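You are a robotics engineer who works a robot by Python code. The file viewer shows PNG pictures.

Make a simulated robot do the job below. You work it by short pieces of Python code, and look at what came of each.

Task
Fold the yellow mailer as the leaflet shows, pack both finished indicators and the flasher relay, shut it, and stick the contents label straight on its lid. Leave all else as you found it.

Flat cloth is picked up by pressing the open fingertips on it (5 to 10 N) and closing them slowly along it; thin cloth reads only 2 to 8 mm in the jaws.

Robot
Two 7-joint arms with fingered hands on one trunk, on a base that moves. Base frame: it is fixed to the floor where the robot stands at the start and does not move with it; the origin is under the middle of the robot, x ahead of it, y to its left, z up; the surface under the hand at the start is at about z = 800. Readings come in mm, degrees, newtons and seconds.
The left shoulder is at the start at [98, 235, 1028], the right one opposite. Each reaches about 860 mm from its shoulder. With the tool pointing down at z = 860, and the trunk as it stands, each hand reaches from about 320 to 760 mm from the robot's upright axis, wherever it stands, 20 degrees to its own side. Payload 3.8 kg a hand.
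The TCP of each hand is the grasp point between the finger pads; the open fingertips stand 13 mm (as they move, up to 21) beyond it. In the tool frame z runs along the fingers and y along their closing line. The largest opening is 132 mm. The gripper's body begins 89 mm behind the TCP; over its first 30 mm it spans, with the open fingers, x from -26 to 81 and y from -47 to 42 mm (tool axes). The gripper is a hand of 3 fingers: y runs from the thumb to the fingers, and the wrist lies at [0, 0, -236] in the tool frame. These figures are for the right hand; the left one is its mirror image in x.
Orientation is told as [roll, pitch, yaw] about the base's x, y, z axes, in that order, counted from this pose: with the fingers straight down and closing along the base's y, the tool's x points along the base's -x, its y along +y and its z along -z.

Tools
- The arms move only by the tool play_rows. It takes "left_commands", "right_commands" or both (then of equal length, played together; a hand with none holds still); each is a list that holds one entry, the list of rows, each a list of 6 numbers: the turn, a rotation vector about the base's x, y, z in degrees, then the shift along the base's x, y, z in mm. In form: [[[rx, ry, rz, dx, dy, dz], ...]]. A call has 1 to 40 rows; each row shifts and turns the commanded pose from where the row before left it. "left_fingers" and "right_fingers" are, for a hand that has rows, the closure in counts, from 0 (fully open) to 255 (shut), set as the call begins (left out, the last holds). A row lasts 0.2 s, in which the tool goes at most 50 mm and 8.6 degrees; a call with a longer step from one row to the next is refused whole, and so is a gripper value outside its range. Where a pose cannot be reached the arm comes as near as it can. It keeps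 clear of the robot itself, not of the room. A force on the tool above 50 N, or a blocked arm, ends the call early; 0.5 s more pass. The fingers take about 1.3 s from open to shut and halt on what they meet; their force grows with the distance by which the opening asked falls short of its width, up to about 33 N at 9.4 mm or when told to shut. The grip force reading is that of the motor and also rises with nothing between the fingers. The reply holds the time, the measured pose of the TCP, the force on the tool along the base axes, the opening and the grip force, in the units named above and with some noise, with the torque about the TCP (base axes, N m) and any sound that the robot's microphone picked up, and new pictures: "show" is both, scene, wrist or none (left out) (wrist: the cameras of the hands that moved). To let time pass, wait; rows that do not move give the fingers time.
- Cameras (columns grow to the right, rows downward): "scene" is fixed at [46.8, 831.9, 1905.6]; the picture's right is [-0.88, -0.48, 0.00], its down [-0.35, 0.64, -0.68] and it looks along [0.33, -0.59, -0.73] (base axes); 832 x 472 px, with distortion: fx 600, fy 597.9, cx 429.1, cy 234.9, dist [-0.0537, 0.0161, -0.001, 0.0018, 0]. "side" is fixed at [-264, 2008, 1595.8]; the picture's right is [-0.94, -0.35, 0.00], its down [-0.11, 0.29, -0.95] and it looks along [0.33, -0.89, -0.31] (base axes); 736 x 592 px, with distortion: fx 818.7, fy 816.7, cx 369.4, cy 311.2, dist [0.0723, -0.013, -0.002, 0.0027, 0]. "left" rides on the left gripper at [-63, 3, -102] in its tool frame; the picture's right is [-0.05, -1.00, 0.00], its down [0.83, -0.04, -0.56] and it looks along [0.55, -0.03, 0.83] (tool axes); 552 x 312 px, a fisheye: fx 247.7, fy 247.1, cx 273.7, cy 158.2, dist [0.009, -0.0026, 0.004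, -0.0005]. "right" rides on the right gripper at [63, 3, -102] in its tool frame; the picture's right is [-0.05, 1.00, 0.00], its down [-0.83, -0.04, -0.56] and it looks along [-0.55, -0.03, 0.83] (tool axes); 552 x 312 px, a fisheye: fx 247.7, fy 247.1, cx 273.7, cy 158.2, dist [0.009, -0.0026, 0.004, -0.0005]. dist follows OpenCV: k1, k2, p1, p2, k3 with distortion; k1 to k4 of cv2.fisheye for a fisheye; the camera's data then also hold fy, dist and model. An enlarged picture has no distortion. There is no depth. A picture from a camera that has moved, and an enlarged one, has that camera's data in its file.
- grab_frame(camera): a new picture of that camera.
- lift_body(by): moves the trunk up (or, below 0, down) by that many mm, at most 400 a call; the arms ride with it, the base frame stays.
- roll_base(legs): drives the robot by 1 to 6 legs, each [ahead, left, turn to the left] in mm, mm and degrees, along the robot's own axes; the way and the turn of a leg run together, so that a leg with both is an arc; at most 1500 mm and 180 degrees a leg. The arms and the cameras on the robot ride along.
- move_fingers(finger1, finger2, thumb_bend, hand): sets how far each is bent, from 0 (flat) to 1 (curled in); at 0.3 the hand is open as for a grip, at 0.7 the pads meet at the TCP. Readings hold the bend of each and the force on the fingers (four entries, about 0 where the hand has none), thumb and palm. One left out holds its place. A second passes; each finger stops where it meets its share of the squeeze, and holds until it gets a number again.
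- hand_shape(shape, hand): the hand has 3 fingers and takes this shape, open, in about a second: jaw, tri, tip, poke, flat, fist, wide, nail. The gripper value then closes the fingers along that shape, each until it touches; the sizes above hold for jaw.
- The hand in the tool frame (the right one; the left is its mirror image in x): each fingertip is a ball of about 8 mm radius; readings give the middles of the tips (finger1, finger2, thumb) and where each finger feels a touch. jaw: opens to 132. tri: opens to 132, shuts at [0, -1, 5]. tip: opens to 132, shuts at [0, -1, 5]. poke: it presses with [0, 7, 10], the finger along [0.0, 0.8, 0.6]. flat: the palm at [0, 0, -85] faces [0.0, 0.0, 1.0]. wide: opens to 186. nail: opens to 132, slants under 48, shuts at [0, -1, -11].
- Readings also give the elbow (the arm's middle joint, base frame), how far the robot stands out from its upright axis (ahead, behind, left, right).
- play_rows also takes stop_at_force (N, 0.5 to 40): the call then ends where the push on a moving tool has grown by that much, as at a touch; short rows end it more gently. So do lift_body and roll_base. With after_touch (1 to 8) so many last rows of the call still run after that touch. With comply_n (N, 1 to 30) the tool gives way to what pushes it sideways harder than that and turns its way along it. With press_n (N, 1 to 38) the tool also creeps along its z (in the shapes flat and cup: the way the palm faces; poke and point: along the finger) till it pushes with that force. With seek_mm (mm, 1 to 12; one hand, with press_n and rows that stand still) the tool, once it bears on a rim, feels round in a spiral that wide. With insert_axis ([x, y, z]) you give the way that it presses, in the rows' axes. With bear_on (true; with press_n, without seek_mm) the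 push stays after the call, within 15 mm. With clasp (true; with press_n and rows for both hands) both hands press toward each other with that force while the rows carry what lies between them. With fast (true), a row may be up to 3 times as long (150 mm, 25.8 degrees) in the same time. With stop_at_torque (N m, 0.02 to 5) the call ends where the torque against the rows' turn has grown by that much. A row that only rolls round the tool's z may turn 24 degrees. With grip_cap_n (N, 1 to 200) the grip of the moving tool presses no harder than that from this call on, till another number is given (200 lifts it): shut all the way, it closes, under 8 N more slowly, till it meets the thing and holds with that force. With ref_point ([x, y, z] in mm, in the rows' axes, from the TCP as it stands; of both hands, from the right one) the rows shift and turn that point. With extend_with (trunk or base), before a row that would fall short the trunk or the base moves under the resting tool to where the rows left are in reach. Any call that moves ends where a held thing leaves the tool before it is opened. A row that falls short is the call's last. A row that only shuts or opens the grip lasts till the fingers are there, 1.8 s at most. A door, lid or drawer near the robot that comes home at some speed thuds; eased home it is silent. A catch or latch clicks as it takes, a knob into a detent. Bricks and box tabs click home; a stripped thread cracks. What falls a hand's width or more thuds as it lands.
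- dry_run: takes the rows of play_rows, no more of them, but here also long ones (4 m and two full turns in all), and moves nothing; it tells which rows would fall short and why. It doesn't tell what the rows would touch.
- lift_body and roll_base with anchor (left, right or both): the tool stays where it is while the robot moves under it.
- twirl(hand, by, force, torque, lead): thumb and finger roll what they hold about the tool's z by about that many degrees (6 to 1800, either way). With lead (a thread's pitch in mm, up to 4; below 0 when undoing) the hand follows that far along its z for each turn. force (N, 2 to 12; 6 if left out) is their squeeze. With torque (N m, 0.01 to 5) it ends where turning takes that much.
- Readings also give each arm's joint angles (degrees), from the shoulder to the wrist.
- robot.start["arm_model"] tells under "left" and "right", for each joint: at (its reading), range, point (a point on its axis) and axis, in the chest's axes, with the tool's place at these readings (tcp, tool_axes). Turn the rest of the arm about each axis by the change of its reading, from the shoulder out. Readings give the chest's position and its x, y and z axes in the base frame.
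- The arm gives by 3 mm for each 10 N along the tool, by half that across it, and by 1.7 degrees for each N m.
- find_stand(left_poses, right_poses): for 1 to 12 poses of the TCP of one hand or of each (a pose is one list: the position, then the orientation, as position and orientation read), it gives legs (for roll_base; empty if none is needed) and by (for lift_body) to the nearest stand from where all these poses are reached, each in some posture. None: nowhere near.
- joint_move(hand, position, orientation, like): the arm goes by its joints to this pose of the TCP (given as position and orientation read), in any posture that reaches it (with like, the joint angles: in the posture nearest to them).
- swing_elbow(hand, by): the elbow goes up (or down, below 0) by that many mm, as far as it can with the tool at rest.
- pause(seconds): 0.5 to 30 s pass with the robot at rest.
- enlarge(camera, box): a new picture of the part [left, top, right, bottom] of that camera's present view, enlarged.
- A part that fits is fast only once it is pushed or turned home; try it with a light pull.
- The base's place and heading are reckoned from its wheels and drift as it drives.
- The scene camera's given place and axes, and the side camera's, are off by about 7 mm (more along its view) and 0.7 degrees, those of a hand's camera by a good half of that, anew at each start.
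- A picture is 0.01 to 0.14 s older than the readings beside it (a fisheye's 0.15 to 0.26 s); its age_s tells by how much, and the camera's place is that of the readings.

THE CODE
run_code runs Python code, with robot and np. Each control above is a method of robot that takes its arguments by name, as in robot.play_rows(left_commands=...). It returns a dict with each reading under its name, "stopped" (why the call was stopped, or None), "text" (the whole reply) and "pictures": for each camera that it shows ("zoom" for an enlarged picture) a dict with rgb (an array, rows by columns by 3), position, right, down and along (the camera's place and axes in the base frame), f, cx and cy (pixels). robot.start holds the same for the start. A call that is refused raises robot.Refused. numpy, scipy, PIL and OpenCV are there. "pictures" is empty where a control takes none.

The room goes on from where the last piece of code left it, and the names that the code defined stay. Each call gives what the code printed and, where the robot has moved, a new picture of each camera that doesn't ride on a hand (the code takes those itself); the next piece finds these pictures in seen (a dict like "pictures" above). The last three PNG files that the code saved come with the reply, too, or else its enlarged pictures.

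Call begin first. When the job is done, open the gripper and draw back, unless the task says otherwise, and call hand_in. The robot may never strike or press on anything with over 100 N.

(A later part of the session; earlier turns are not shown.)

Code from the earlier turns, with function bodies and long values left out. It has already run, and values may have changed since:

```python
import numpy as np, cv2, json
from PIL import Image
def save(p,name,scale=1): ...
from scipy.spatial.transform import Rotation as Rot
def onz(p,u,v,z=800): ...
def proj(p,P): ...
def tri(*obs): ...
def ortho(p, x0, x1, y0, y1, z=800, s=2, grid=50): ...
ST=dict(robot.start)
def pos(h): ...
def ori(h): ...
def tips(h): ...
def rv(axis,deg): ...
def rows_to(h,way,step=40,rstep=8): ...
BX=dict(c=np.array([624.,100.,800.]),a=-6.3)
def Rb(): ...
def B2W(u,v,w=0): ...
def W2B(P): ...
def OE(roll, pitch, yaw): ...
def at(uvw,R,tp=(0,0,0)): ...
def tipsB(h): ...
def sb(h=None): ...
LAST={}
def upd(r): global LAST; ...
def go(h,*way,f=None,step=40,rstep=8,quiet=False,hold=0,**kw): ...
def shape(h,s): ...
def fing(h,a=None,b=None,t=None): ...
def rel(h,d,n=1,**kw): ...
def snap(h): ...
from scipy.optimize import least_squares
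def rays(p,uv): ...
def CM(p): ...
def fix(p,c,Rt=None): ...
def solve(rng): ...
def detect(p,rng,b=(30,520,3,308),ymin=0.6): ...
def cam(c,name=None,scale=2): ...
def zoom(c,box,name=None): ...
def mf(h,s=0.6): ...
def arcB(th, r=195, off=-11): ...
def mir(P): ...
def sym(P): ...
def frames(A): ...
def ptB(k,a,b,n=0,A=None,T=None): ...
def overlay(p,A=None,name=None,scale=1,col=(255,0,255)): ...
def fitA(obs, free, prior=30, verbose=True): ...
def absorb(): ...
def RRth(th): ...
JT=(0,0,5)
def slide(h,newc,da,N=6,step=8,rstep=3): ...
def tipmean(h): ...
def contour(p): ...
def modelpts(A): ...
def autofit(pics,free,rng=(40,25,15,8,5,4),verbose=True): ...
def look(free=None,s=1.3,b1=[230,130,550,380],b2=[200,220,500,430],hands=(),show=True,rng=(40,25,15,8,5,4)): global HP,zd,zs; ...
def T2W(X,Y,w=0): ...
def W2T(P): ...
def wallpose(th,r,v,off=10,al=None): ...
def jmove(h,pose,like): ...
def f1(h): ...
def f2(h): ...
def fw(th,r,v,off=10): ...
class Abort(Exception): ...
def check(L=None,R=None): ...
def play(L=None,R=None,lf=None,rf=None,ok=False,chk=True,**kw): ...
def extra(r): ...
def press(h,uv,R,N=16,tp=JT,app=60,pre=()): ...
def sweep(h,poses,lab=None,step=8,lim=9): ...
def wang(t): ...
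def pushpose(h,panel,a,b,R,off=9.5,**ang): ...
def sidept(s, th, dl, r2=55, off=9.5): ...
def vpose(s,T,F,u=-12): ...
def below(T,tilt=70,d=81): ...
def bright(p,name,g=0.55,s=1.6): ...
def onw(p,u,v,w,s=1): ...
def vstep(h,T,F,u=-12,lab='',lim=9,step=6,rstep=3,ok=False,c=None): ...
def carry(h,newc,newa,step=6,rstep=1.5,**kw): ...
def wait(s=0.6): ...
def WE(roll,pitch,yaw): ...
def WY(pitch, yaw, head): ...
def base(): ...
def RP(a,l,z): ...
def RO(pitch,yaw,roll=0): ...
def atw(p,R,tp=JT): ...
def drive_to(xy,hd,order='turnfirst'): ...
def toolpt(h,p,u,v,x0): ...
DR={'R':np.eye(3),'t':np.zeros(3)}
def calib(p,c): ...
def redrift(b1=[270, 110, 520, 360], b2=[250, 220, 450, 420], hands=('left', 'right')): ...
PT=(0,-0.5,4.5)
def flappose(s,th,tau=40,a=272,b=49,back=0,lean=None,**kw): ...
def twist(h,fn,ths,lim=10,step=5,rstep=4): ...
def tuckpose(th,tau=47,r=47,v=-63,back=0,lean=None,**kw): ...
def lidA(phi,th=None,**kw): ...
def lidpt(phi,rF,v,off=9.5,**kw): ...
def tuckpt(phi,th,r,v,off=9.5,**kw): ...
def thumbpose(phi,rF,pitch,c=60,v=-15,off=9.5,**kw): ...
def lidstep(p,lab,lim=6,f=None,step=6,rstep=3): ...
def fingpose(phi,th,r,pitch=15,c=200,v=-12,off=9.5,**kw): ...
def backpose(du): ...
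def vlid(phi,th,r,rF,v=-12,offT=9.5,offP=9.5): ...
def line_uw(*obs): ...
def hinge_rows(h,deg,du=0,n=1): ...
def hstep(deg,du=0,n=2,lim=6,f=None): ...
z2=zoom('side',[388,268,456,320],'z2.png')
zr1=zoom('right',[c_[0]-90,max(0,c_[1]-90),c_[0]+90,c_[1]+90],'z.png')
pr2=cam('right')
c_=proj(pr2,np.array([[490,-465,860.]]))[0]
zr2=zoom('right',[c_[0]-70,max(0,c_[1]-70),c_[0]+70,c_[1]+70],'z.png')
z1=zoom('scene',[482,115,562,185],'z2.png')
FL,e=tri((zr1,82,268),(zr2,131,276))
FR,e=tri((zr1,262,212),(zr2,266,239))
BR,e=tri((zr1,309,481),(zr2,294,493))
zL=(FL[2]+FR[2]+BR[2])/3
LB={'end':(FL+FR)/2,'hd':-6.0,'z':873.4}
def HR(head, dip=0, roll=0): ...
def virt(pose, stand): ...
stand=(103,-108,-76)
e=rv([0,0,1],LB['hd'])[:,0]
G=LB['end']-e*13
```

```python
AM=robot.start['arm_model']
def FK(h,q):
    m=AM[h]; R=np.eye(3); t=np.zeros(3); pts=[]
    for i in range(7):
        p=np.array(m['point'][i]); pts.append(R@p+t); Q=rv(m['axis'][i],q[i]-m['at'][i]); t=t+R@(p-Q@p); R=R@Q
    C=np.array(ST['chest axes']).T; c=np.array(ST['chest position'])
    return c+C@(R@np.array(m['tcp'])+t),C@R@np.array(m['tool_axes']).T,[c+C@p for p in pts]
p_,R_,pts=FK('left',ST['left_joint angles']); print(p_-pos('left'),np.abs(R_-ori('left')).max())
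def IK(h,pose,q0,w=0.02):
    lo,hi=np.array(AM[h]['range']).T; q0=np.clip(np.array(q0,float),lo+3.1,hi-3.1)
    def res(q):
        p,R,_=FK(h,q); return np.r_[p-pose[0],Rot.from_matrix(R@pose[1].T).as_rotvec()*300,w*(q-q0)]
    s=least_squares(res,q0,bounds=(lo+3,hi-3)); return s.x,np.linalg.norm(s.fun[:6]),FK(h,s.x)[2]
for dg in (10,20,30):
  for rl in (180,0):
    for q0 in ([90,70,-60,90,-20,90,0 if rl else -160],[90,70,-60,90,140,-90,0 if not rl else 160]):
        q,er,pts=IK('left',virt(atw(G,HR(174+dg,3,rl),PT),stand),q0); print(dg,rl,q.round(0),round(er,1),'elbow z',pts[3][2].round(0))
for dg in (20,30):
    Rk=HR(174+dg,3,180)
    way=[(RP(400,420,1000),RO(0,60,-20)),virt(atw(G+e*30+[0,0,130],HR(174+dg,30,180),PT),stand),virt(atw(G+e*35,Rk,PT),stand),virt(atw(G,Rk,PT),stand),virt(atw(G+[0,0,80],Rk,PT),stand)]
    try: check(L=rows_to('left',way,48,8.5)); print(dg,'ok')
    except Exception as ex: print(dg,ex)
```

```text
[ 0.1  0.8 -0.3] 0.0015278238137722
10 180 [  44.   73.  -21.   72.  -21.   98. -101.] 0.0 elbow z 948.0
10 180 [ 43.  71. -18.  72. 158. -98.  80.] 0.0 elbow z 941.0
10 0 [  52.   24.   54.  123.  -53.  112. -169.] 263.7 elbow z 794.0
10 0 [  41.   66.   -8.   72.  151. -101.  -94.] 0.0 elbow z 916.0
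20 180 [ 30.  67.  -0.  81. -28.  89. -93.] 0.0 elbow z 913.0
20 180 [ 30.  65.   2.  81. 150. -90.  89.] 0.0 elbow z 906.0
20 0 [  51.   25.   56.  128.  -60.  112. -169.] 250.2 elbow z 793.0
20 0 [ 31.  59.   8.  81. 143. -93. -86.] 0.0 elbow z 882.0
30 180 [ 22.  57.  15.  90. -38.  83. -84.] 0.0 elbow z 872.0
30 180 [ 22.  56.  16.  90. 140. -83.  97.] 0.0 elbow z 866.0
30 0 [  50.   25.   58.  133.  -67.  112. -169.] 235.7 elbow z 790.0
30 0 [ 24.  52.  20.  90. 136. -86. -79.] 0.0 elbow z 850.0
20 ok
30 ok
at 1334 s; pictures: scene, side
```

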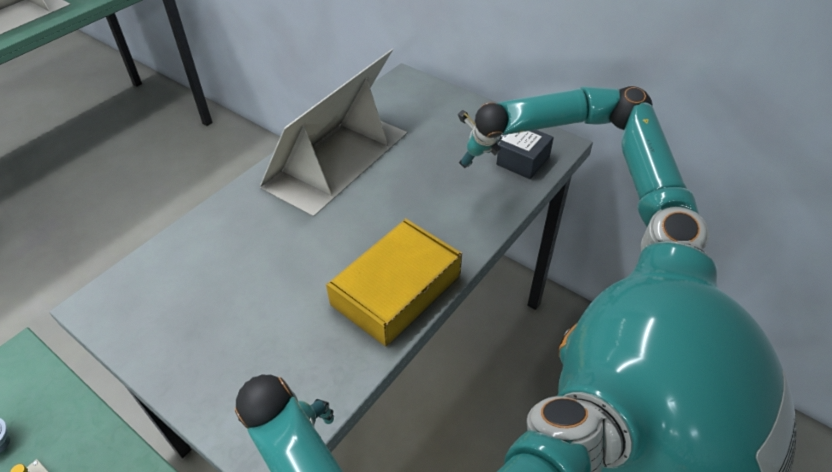

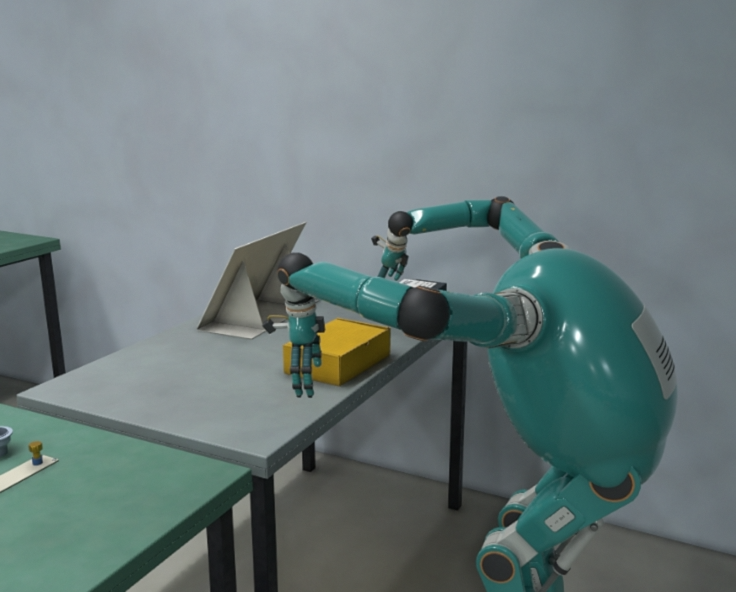

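```python
st2=(*B2W(-600,-70,0)[:2],BX['a'])
Pl=B2W(-45,-19,112); Rpl=rv(Rb()[:,1],18)@HR(BX['a']+12,3,180)
for q0 in ([44,73,-21,72,-21,98,-101],[90,70,-60,110,-100,60,0]):
    q,er,pts=IK('left',virt(atw(Pl,Rpl,PT),st2),q0); print(q.round(0),round(er,1),pts[3].round(0))
Rk=HR(174+12,3,180); G=LB['end']-e*12; G[2]=LB['z']
way=[(RP(400,420,1000),RO(0,60,-20)),virt(atw(G+e*25+[0,0,140],HR(186,25,180),PT),stand)]
way2=[virt(atw(G+e*30,Rk,PT),stand),virt(atw(G,Rk,PT),stand),virt(atw(G+[0,0,120],Rk,PT),stand),virt(atw(Pl+[0,0,100],Rpl,PT),st2),virt(atw(Pl,Rpl,PT),st2)]
try: check(L=rows_to('left',way+way2[:3],48,8.5)); print('pick ok')
except Exception as ex: print(ex)
go('right',at((-60,-400,220),OE(0,-5,170),JT),(RP(290,-470,1020),RO(0,150)),step=30)
go('left',*way,f=200,step=30)
try: check(L=rows_to('left',way2,48,8.5)); print('all ok')
except Exception as ex: print(ex)
print(ST['stands out'])
```

```text
[  46.  -20.  -22.  120.  -55.  -80. -162.] 0.0 [104. 253. 777.]
[ 120.   38.  -95.  123. -152.  112.  118.] 0.0 [ 373.  408. 1096.]
pick ok
R tcp [-246.8 -492.8  219.9] tips [-247.9 -524.4  214.8] [-269.6 -514.   215.1] [-233.8 -465.1  216.2] F [-0.4 -0.2  1.5] ff [0.0, 0.1] [0.0, 0.0] J [124 132 -73 120 -65 108 -41] el [-513 -581  349]
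L tcp [-158.1  329.3  214.8] tips [-145.8  333.2  192.2] [-169.4  333.9  192.4] [-159.1  315.6  234.2] F [ 0.6  0.5 -0.1] ff [0.0, 0.1] [0.0, 0.0] J [ 97 103 -74  82 -11  92 -97] el [-443  505  334]
left hand would fall short: row 19, 20, 21, 22, 23, 24 (row 19: joint 2 at its end (1 is at the shoulder); short by 12.0 mm and 4.0 degrees; another posture of the arm reaches the last pose; with extend_with the robot looks for a place from which the rows are in reach)
left 
[556.0, 280.0, 617.0, 612.0]
at 1341 s; pictures: scene, side
```

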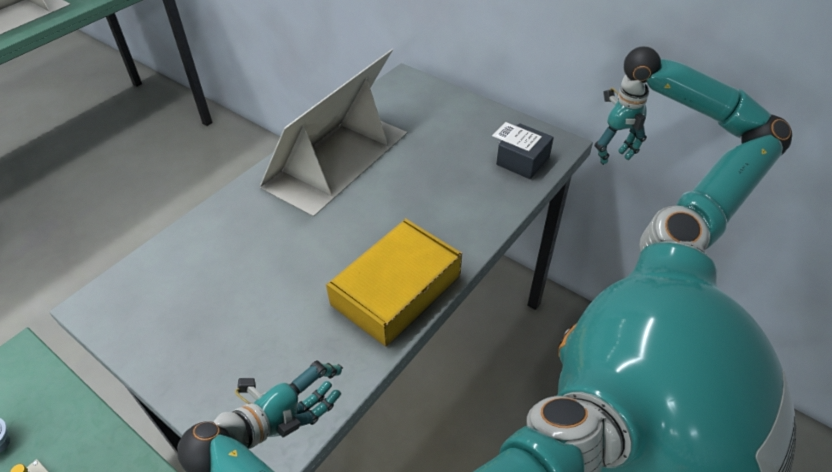

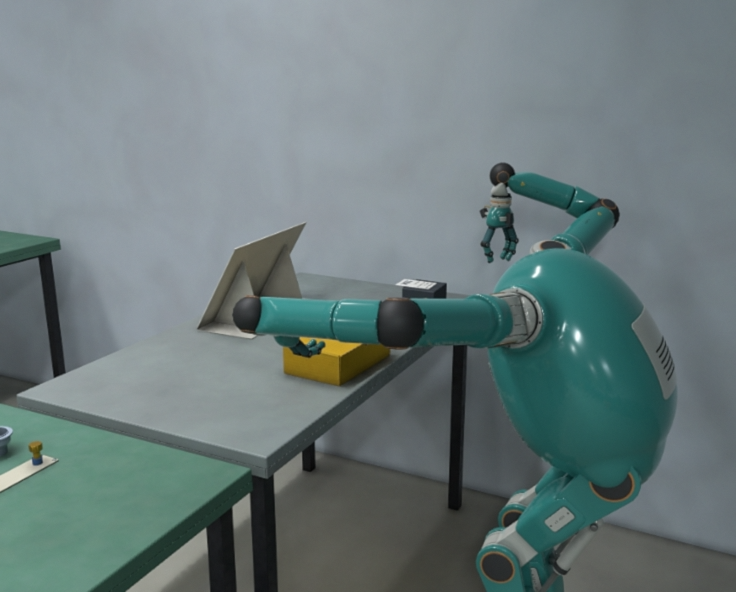

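```python
drive_to((70,-80),-76)
print(ST['stands out']); print(pos('left'),ST['left_elbow'],pos('right'),ST['right_elbow'])
wait(0.5); pl_=cam('left','l.png')
```

```text
[70.2, -75.2, -75.5] [-403. -270.    0.]
[556.0, 280.0, 617.0, 612.0]
[ 509.9 -432.  1014.3] [634.6, -121.0, 1135.2] [-313.4 -480.8 1018.6] [-445.5, -235.1, 1150.7]
at 1347 s; pictures: scene, side, l.png
```

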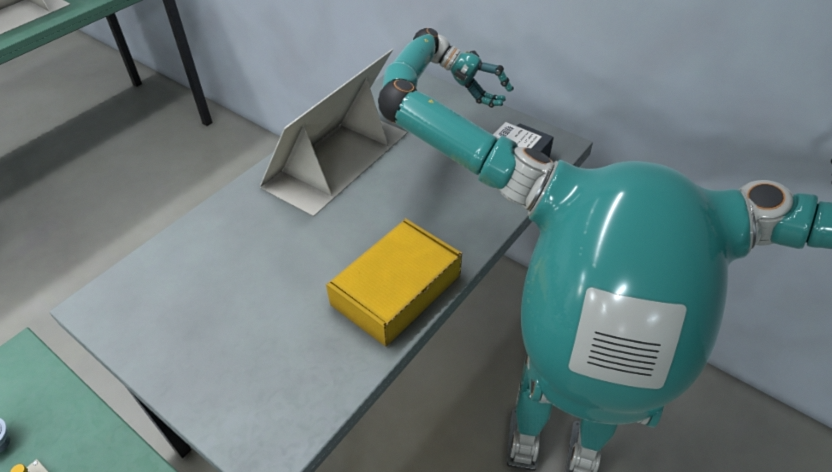

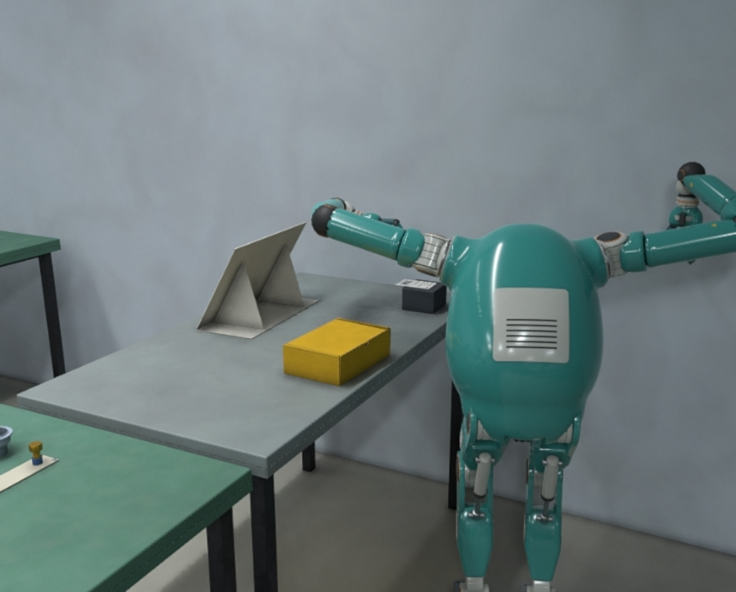

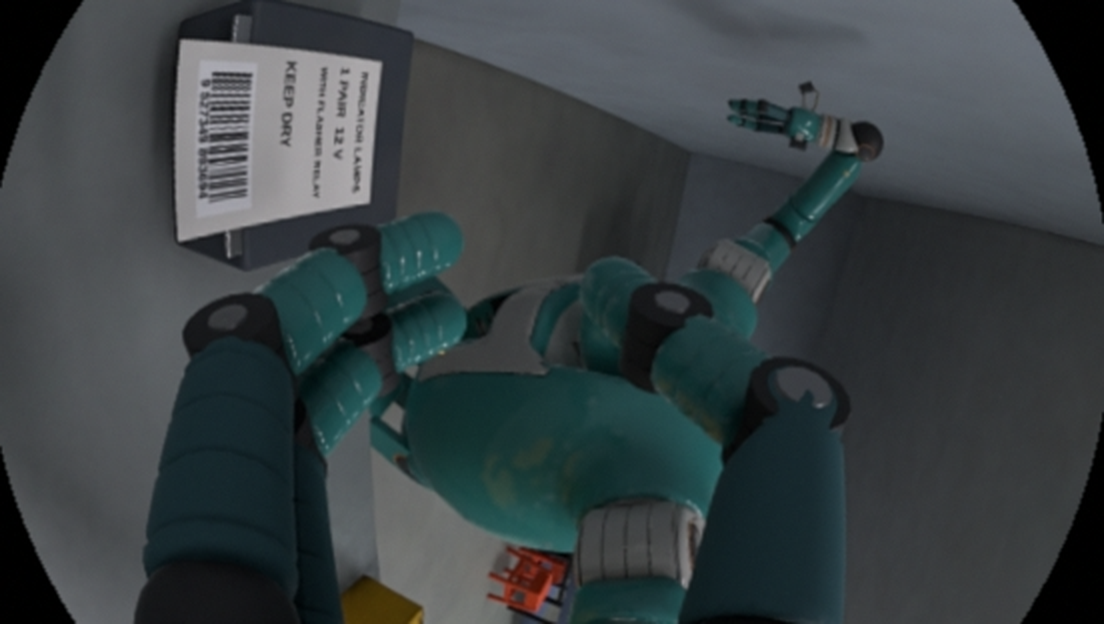

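```python
def labelfit(p,pts,z=873.4):
    Q=[onz(p,u,v,z) for u,v in pts]; fl,fr,br,bl=Q
    d=(fl+fr-bl-br)/2; print([q[:2].round(1).tolist() for q in Q],'len',np.linalg.norm(d).round(1),'wid',np.linalg.norm(fl-fr).round(1),np.linalg.norm(bl-br).round(1))
    LB['hd']=np.degrees(np.arctan2(d[1],d[0])); LB['end']=(fl+fr)/2; print(LB)
labelfit(pl_,[(178/2,242/2),(180/2,40/2),(381/2,62/2),(369/2,205/2)])
e=rv([0,0,1],LB['hd'])[:,0]; G=LB['end']-e*12; G[2]=LB['z']; Rk=HR(LB['hd']+192,3,180)
way2=[atw(G+e*40+[0,0,60],HR(LB['hd']+192,12,180),PT),atw(G+e*38,Rk,PT),atw(G,Rk,PT),atw(G+[0,0,120],Rk,PT)]
try: check(L=rows_to('left',way2,30,6)); print('ok')
except Exception as ex: print(ex)
```

```text
[[525.3, -421.4], [517.4, -497.6], [403.4, -485.4], [411.1, -407.8]] len 114.8 wid 76.5 78.0
{'end': array([ 521.4, -459.5,  873.4]), 'hd': np.float64(-6.42799732554594), 'z': 873.4}
ok
at 1347 s; pictures: scene, side
```

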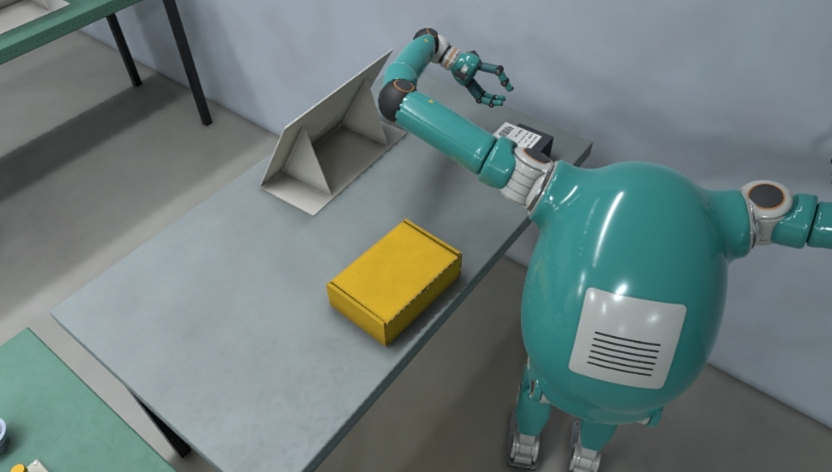

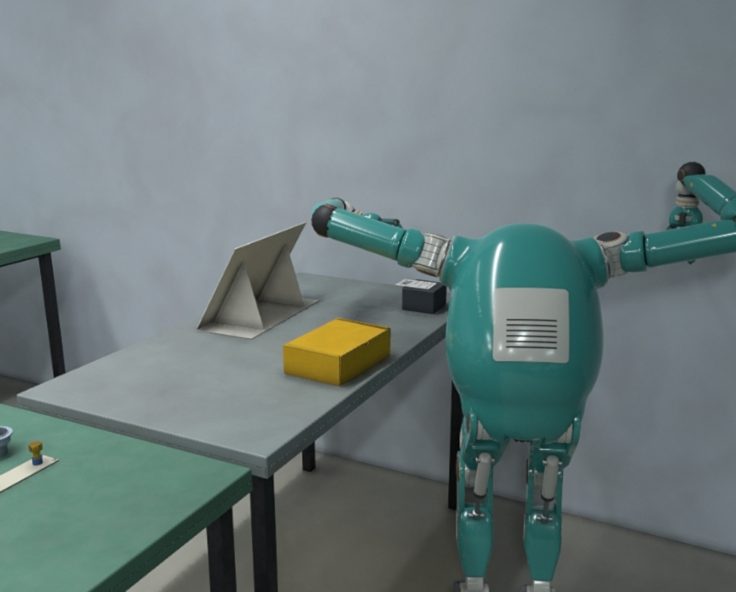

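```python
go('left',atw(G+e*20+[0,0,70],HR(LB['hd']+192,14,180),PT),step=12,rstep=4,stop_at_force=4)
print([p.round(0) for p in FK('left',ST['left_joint angles'])[2][3:]])
go('left',atw(G+e*35+[0,0,45],HR(LB['hd']+192,8,180),PT),atw(G+e*35,Rk,PT),step=8,rstep=3,stop_at_force=3)
print([p.round(0) for p in FK('left',ST['left_joint angles'])[2][3:]],tips('left').round(1))
wait(0.6); pl_=cam('left','l.png'); z1=zoom('scene',[400,60,560,185],'z.png'); z2=zoom('side',[290,215,460,330],'z2.png')
```

```text
L tcp [ 124.5 -560.4  143.8] tips [ 128.  -571.9  120.7] [ 120.9 -549.3  121.1] [ 115.  -563.   165.5] F [-0.1 -0.4  0.7] ff [0.0, 0.1] [0.0, 0.0] J [  86   90  -76   65   -3   99 -110] el [ 169 -261  280]
[array([ 637., -177., 1081.]), array([ 696., -255., 1060.]), array([ 763., -436., 1000.]), array([ 710., -441.,  987.])]
L tcp [ 139.5 -560.8   72.6] tips [ 138.9 -573.5   50. ] [ 132.  -550.9   50.2] [ 133.8 -561.9   95.7] F [0.8 0.1 0.4] ff [0.1, 0.0] [0.0, 0.0] J [  78   74  -78   43    3  112 -120] el [ 163 -313  205]
[array([ 617., -222., 1006.]), array([ 688., -284.,  974.]), array([ 784., -439.,  886.]), array([ 729., -444.,  883.])] [[ 545.8 -474.4  850. ]
 [ 543.2 -450.9  850.2]
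 [ 542.9 -462.   895.7]]
at 1354 s; pictures: scene, side, l.png, z.png, z2.png
```

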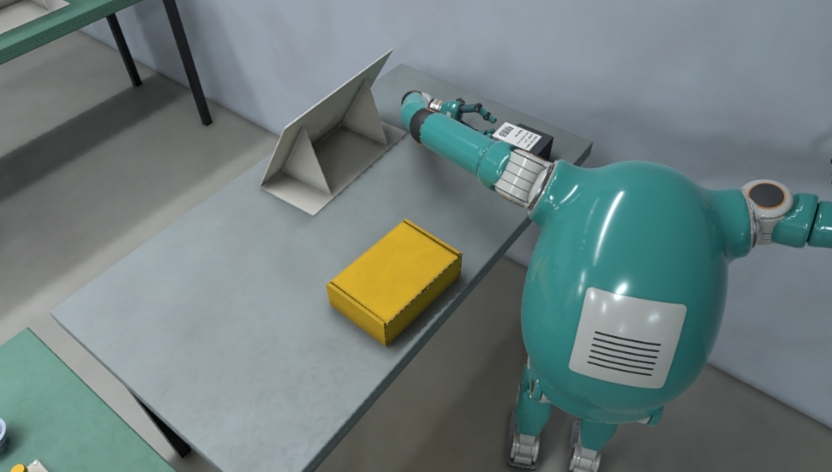

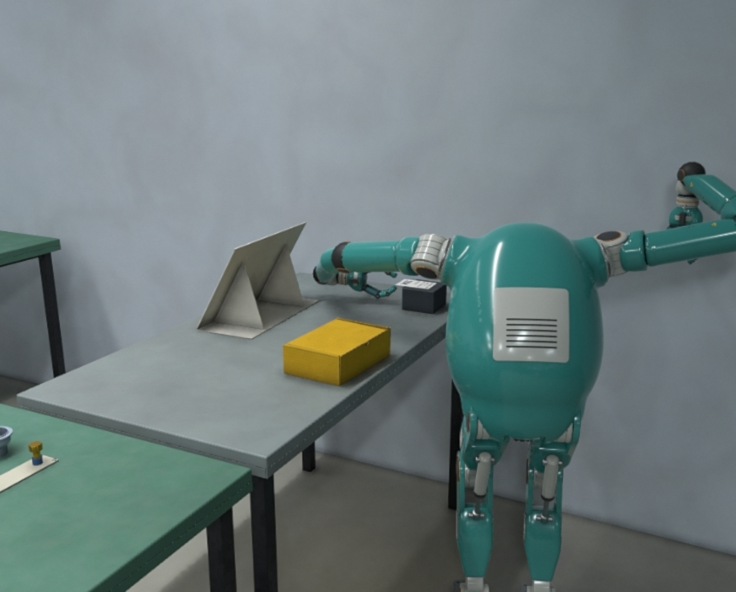

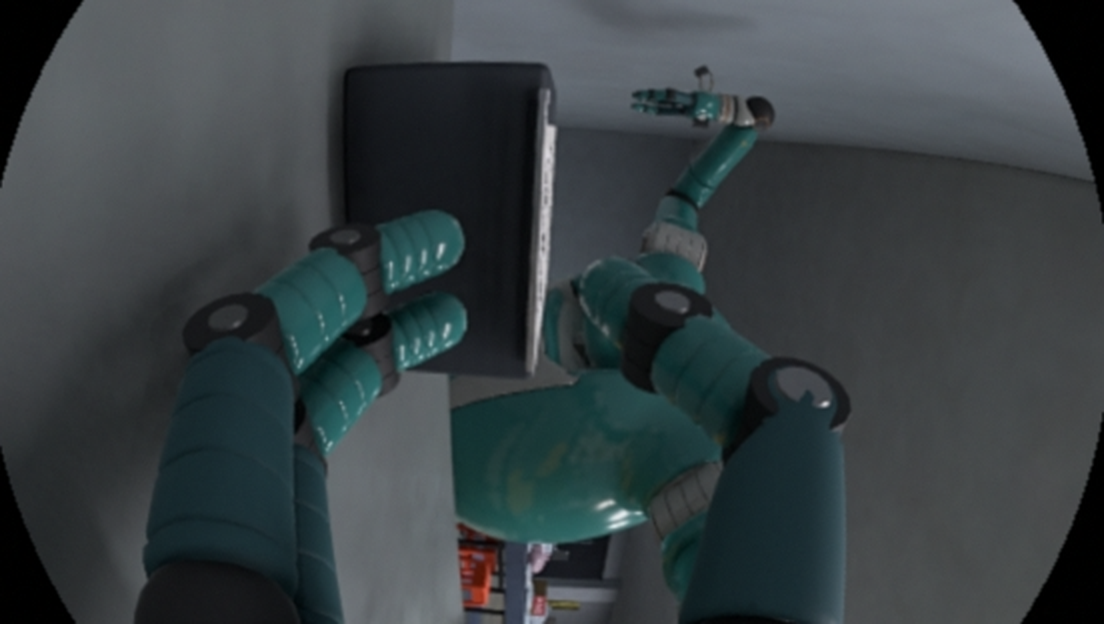

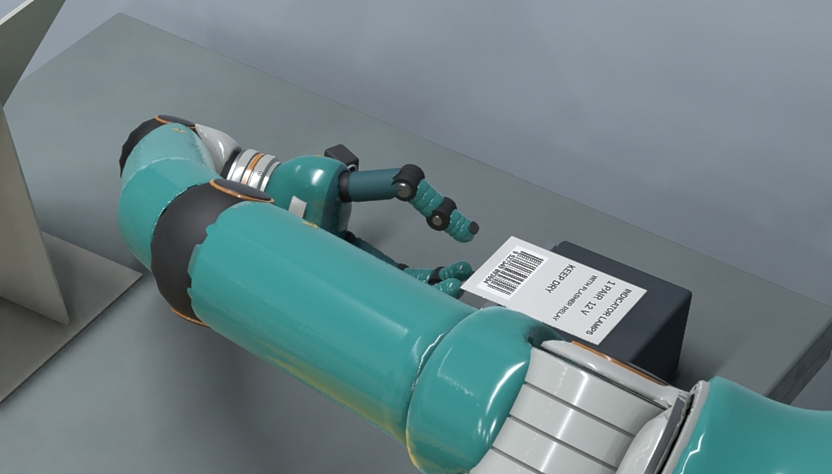

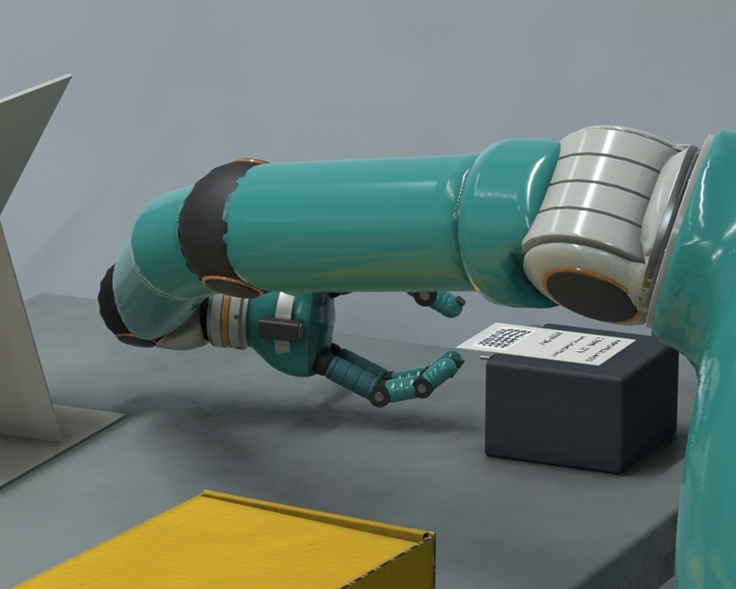

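```python
import inspect
print(base())
print(pos('left'), ori('left'))
print(tips('left'))
print(G,e,LB)
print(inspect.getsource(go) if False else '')
p=cam('left','l0')
z=zoom('scene',[472,105,592,195],'z0')
z=zoom('side',[378,258,476,330],'z1')
```

```text
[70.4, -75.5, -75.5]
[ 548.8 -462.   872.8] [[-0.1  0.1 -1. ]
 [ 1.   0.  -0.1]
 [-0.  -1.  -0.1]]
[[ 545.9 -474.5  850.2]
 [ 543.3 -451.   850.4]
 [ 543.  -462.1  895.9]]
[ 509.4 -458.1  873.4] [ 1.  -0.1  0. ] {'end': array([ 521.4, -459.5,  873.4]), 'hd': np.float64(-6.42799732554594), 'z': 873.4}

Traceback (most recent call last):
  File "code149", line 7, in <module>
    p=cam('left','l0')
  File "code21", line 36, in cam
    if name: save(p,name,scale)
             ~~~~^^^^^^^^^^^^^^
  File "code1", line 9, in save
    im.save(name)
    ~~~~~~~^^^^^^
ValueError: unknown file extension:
at 1354 s; pictures: none, as the robot has not moved
```

```python
p=cam('left','l0.png')
z=zoom('scene',[472,105,592,195],'z0.png')
z=zoom('side',[378,258,476,330],'z1.png')
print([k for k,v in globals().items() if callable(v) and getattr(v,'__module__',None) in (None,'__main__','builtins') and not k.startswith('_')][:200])
```

```text
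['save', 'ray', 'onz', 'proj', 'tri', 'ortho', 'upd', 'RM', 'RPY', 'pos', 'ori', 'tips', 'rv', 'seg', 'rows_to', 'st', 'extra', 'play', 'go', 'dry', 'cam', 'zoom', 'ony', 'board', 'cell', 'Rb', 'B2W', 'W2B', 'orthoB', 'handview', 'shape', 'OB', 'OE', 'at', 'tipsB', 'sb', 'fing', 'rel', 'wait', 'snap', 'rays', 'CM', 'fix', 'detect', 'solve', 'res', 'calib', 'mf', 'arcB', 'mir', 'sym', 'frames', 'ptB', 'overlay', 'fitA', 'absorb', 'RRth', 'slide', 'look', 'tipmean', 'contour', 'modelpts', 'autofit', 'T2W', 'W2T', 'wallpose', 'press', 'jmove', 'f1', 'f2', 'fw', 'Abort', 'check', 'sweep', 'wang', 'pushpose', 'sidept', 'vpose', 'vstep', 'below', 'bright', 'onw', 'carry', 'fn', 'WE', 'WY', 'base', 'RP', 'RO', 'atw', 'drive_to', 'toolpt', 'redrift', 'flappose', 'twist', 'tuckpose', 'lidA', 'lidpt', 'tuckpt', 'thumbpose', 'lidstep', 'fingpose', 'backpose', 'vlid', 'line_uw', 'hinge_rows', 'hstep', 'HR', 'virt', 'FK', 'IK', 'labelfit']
at 1354 s; pictures: l0.png, z0.png, z1.png
```

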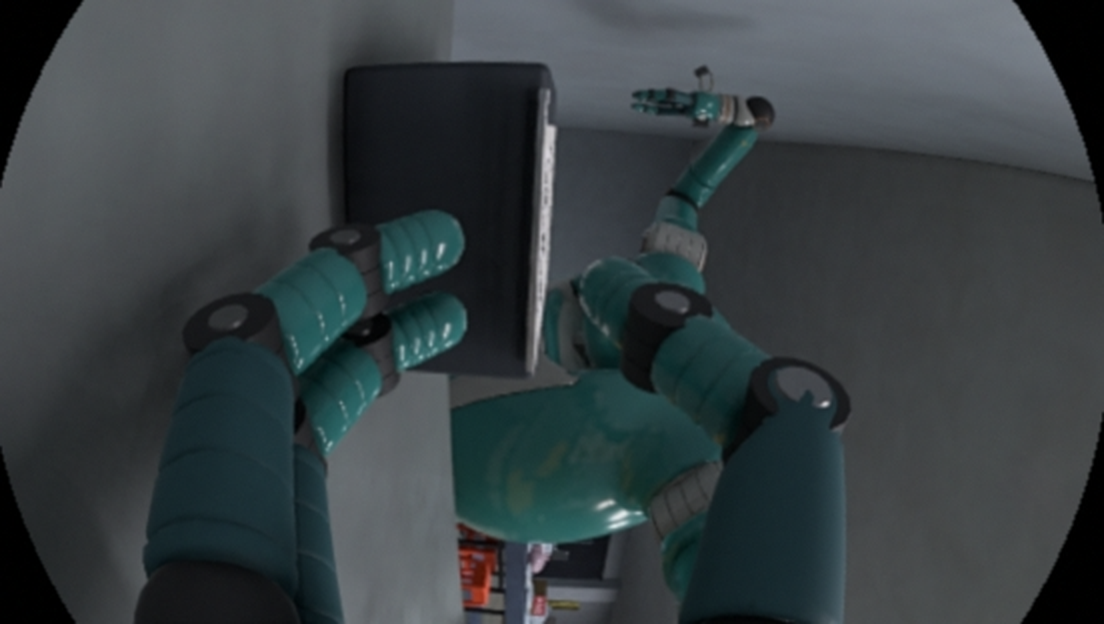

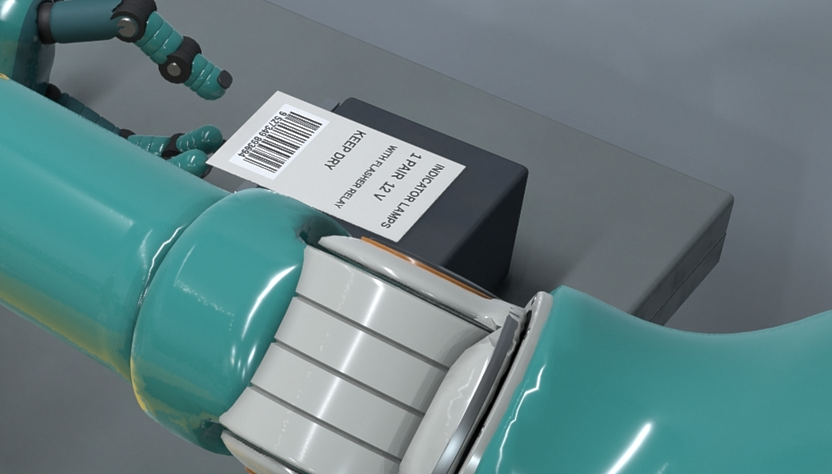

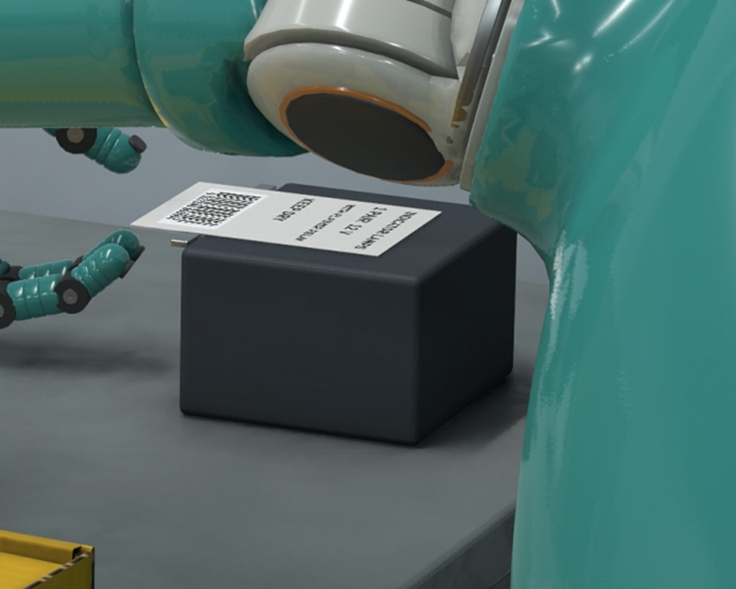

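```python
go('left',atw(G+e*10,Rk,PT),step=6,stop_at_force=3)
wait(0.6)
print(tips('left'))
p=cam('left','l0.png')
z=zoom('scene',[472,105,592,195],'z0.png')
z=zoom('side',[378,258,476,330],'z1.png')
```

```text
L tcp [ 114.3 -562.6   73.8] tips [ 113.6 -575.2   51.1] [ 106.6 -552.6   51.6] [ 108.8 -564.    96.9] F [ 0.3 -0.1  0.3] ff [0.1, 0.1] [0.0, 0.0] J [  76   79  -77   55    4  104 -120] el [ 166 -294  219]
[[ 520.7 -471.2  851.1]
 [ 518.1 -447.7  851.6]
 [ 518.  -459.2  896.9]]
at 1356 s; pictures: scene, side, l0.png, z0.png, z1.png
```

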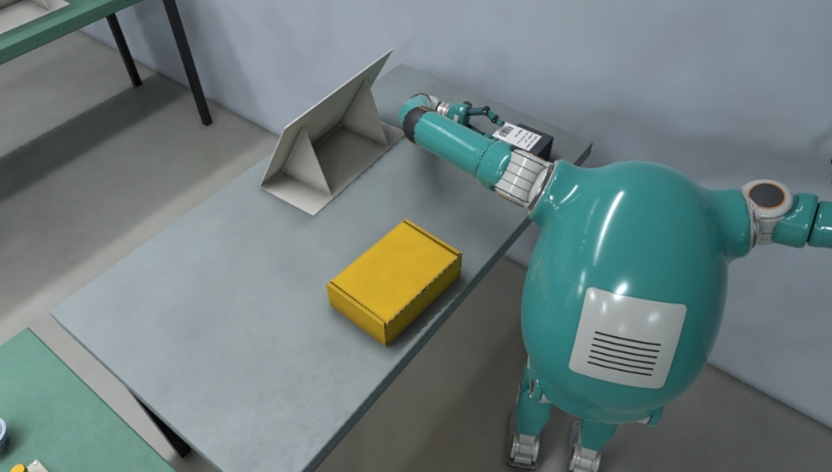

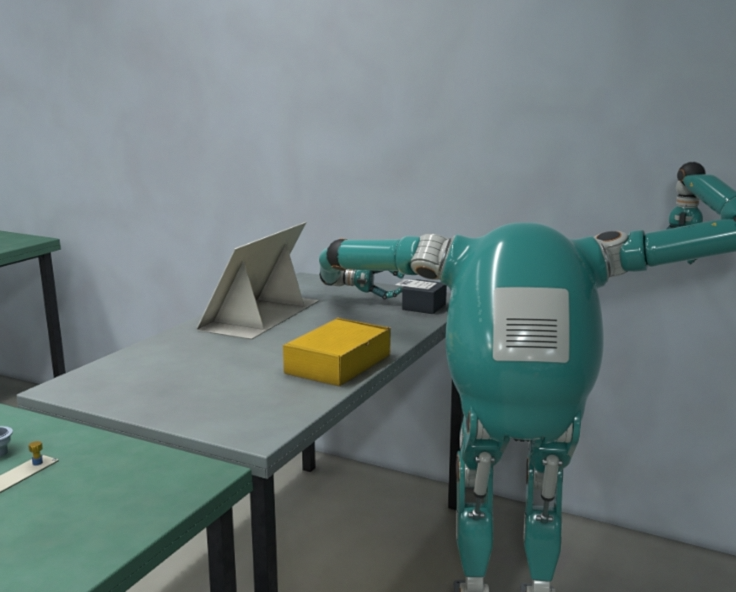

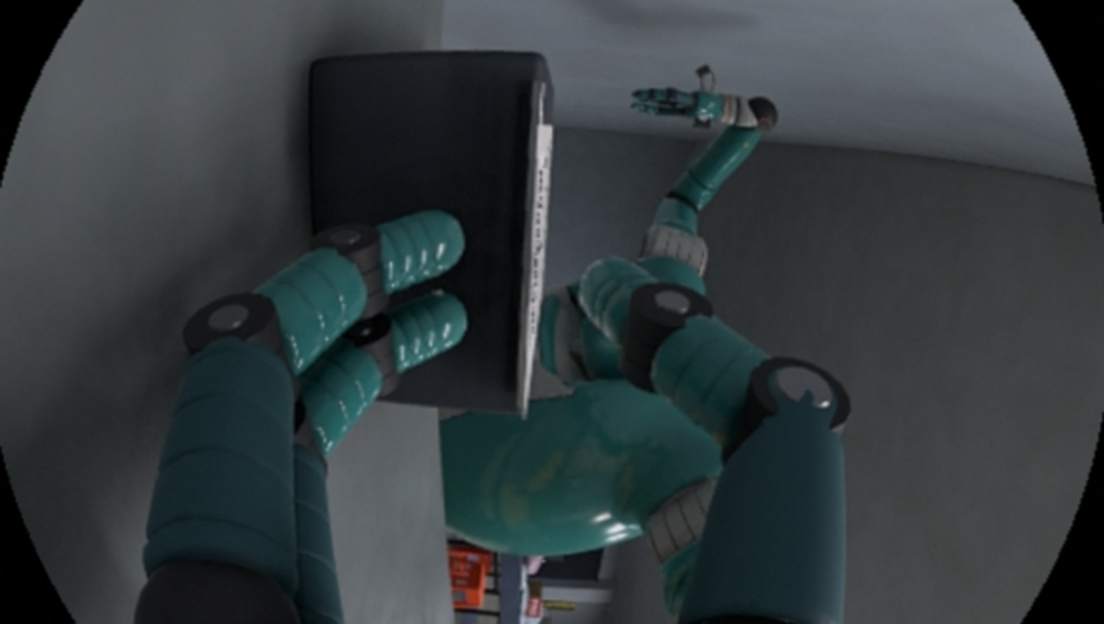

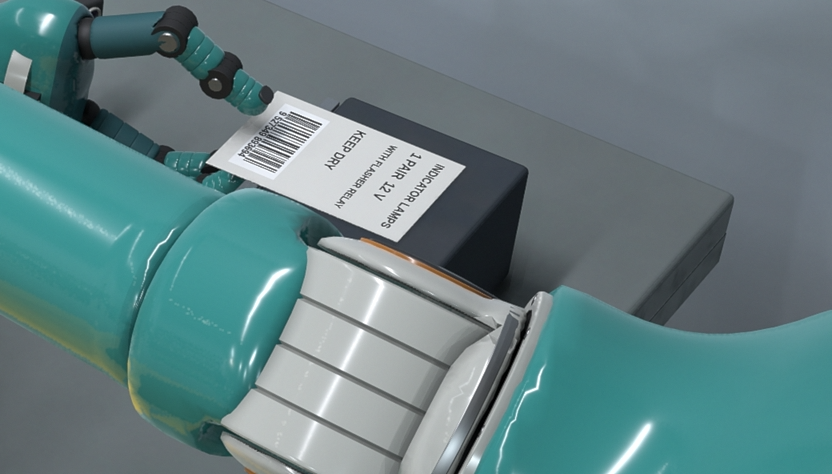

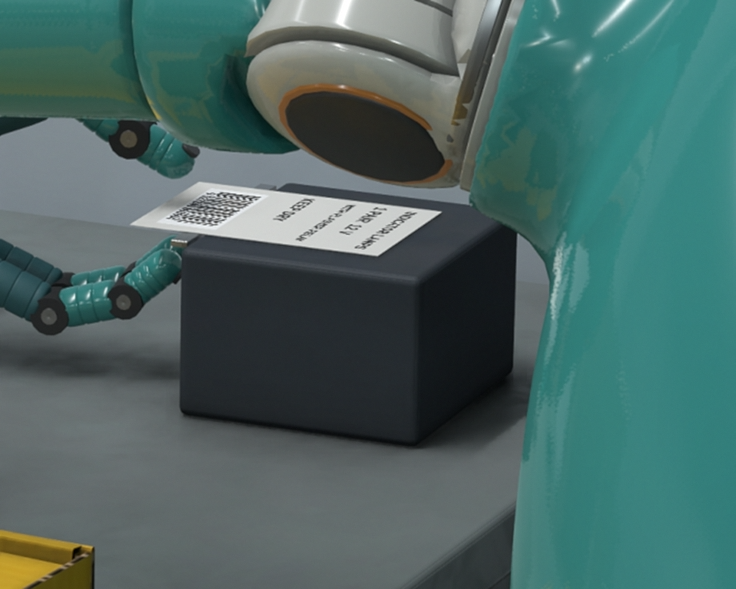

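```python
go('left',atw(G+e*1.0+np.array([0,0,-0.5]),Rk,PT),step=3,stop_at_force=2)
wait(0.6)
print(tips('left'))
rel('left',(0,0,0),2,f=232,ok=True)
wait(0.6)
print(tips('left'))
p=cam('left','l0.png')
z=zoom('scene',[472,105,592,195],'z0.png')
z=zoom('side',[378,258,476,330],'z1.png')
```

```text
L tcp [ 106.  -563.1   73. ] tips [ 105.1 -575.8   50.4] [  98.3 -553.2   50.8] [ 100.7 -564.4   96.2] F [-0.5 -0.3 -0.3] ff [0.0, 0.1] [0.0, 0.1] J [  76   80  -76   58    4  102 -120] el [ 167 -286  220]
[[ 512.4 -470.2  850.4]
 [ 509.8 -446.8  850.8]
 [ 510.1 -458.2  896.2]]
L tcp [ 106.3 -563.    72.9] tips [ 105.1 -574.7   59.9] [  98.5 -553.    59.3] [ 101.1 -564.9   89. ] F [-0.  -0.1  0.1] ff [0.1, 0.0] [0.0, 0.0] J [  76   80  -76   58    4  102 -120] el [ 167 -286  220]
[[ 512.1 -469.2  860. ]
 [ 509.1 -446.2  859.2]
 [ 511.  -458.2  888.2]]
at 1360 s; pictures: scene, side, l0.png, z0.png, z1.png
```

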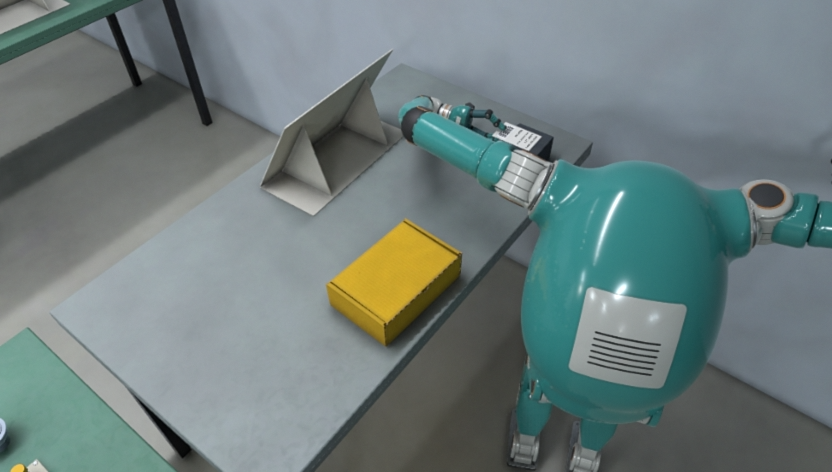

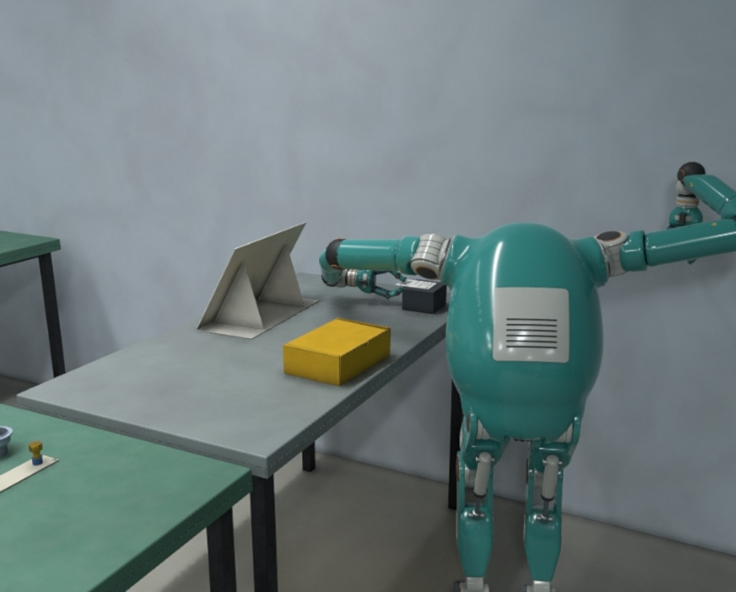

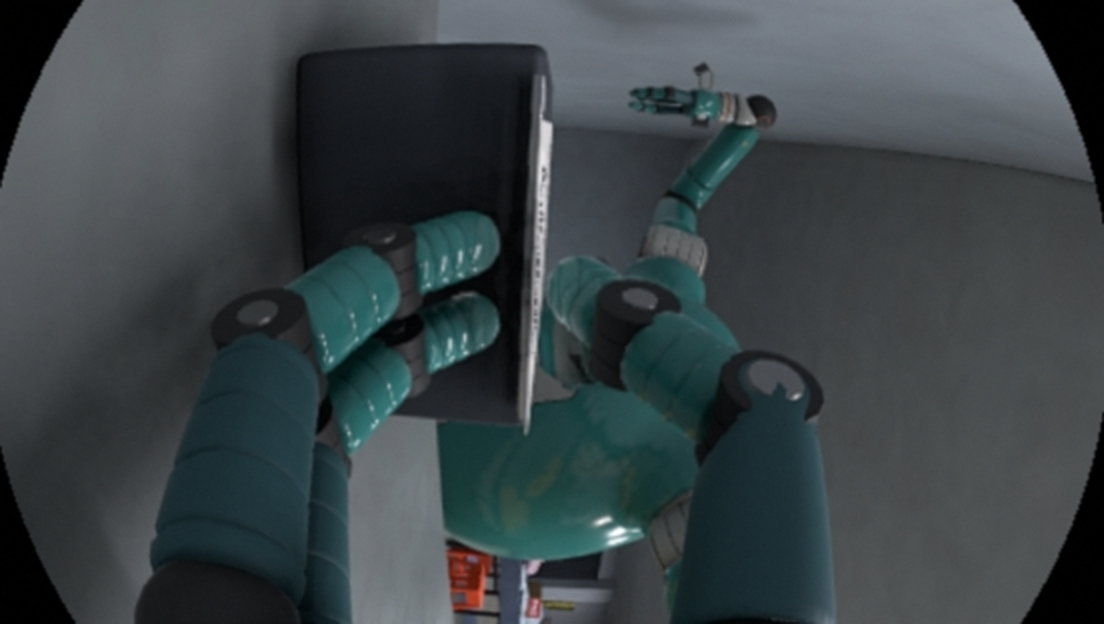

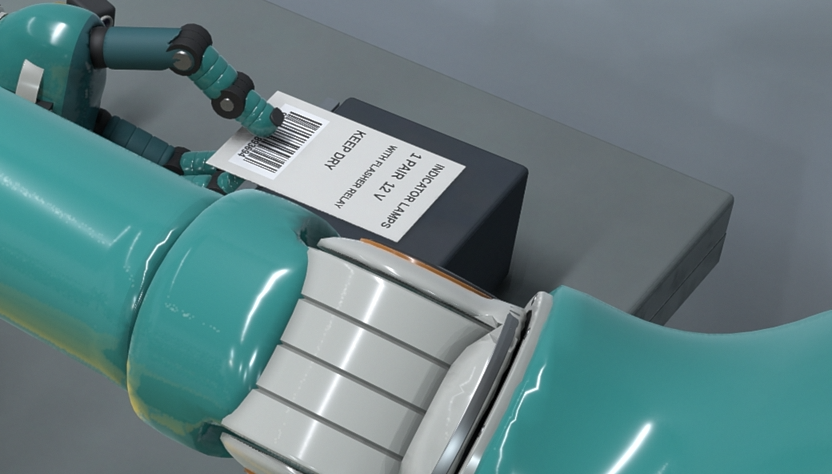

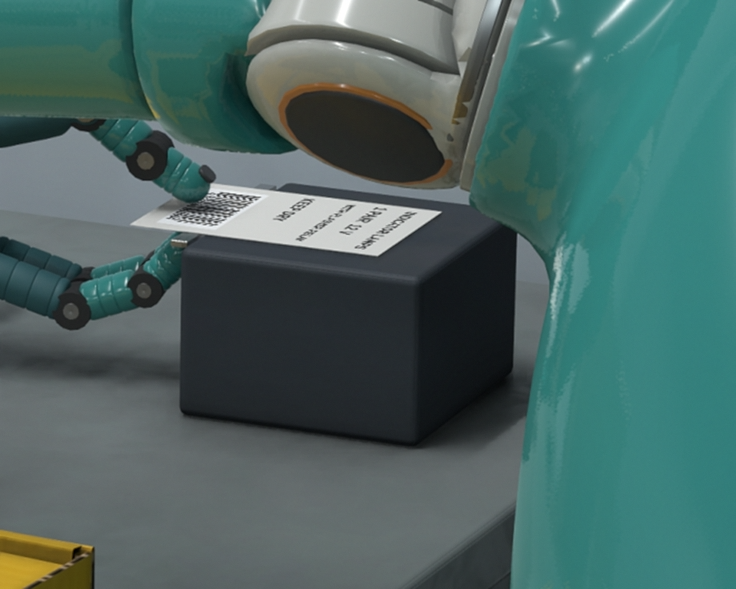

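```python
go('left',atw(G+e*1.0+np.array([0,0,0.5]),Rk,PT),step=3)
r=rel('left',(0,0,0),3,f=255,grip_cap_n=7,ok=True)
wait(1.0)
print(tips('left'))
print(LAST['text'] if isinstance(LAST,dict) and 'text' in LAST else '')
p=cam('left','l0.png')
z=zoom('scene',[472,105,592,195],'z0.png')
z=zoom('side',[378,258,476,330],'z1.png')
```

```text
L tcp [ 105.8 -563.2   73.6] tips [ 104.8 -574.9   60.6] [  97.5 -552.9   59.7] [ 101.3 -564.2   88.8] F [ 1.8 -0.1 -0.5] ff [0.0, 0.0] [0.0, 0.0] J [  76   80  -76   58    4  102 -120] el [ 165 -289  219]
L tcp [ 105.4 -563.7   74.4] tips [ 105.6 -576.7   68.3] [  98.6 -553.6   69.7] [ 101.6 -564.7   83.8] F [-0.1  0.1  1.1] ff [1.6, 1.4] [6.1, 0.0] J [  76   80  -76   58    4  102 -120] el [ 168 -289  224]
[[ 512.5 -471.3  868.3]
 [ 510.  -447.3  869.7]
 [ 510.9 -458.8  883.8]]
t: 1363.0
left_position: [514.8, -458.5, 874.4]
left_orientation: [-86.8, -0.1, -84.6]
left_wrist_force: [-0.5, 0.4, 2.7]
left_mean force: [-0.64, -0.27, 2.85]
left_torque: [0.0, 0.02, -0.03]
left_grip_width: 0.0
left_gripper_force: 6.7
left_shape: jaw
left_bend: [0.71, 0.71, 0.7]
left_finger forces: [1.6, 1.5, 0.0, 0.0, 6.0, 0.0]
left_fingertips: [[-12.5, 5.9, 3.8], [11.6, 4.5, 4.0], [0.1, -9.6, 3.4]]
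left_touch: [[-12.7, -1.0, 2.6], [10.8, -0.8, 4.4], [0.4, -1.2, 3.2]]
left_joint angles: [75.9, 79.9, -76.4, 58.4, 3.7, 101.9, -120.3]
left_elbow: [627.4, -200.0, 1024.0]
right_position: [-313.5, -480.6, 1018.8]
right_orientation: [0.1, -0.1, 74.8]
right_wrist_force: [-0.2, 0.1, -1.3]
right_mean force: [0.0, -0.19, -0.19]
right_torque: [0.02, -0.02, -0.02]
right_grip_width: 41.7
right_gripper_force: 0.2
right_shape: jaw
right_bend: [0.57, 0.57, 0.57]
right_finger forces: [0.0, 0.0, 0.0, 0.0, 0.1, 0.0]
right_fingertips: [[12.3, 29.1, 5.1], [-11.8, 28.8, 4.8], [0.2, -30.6, 3.7]]
right_joint angles: [124.5, 132.3, -73.1, 120.0, -64.9, 108.1, -40.6]
right_elbow: [-447.8, -236.8, 1151.9]
trunk travel left (down, up): [-364.0, 117.0]
robot x, y, heading: [70.4, -75.5, -75.5]
stands out: [586.0, 280.0, 612.0, 612.0]
chest position: [80.6, -119.1, 1065.4]
chest axes: [[0.2237, -0.8573, -0.4638], [0.9676, 0.2524, 0.0001], [0.1169, -0.4488, 0.886]]
stops so far: 2, the hardest at 53 N
at 1363 s; pictures: scene, side, l0.png, z0.png, z1.png
```

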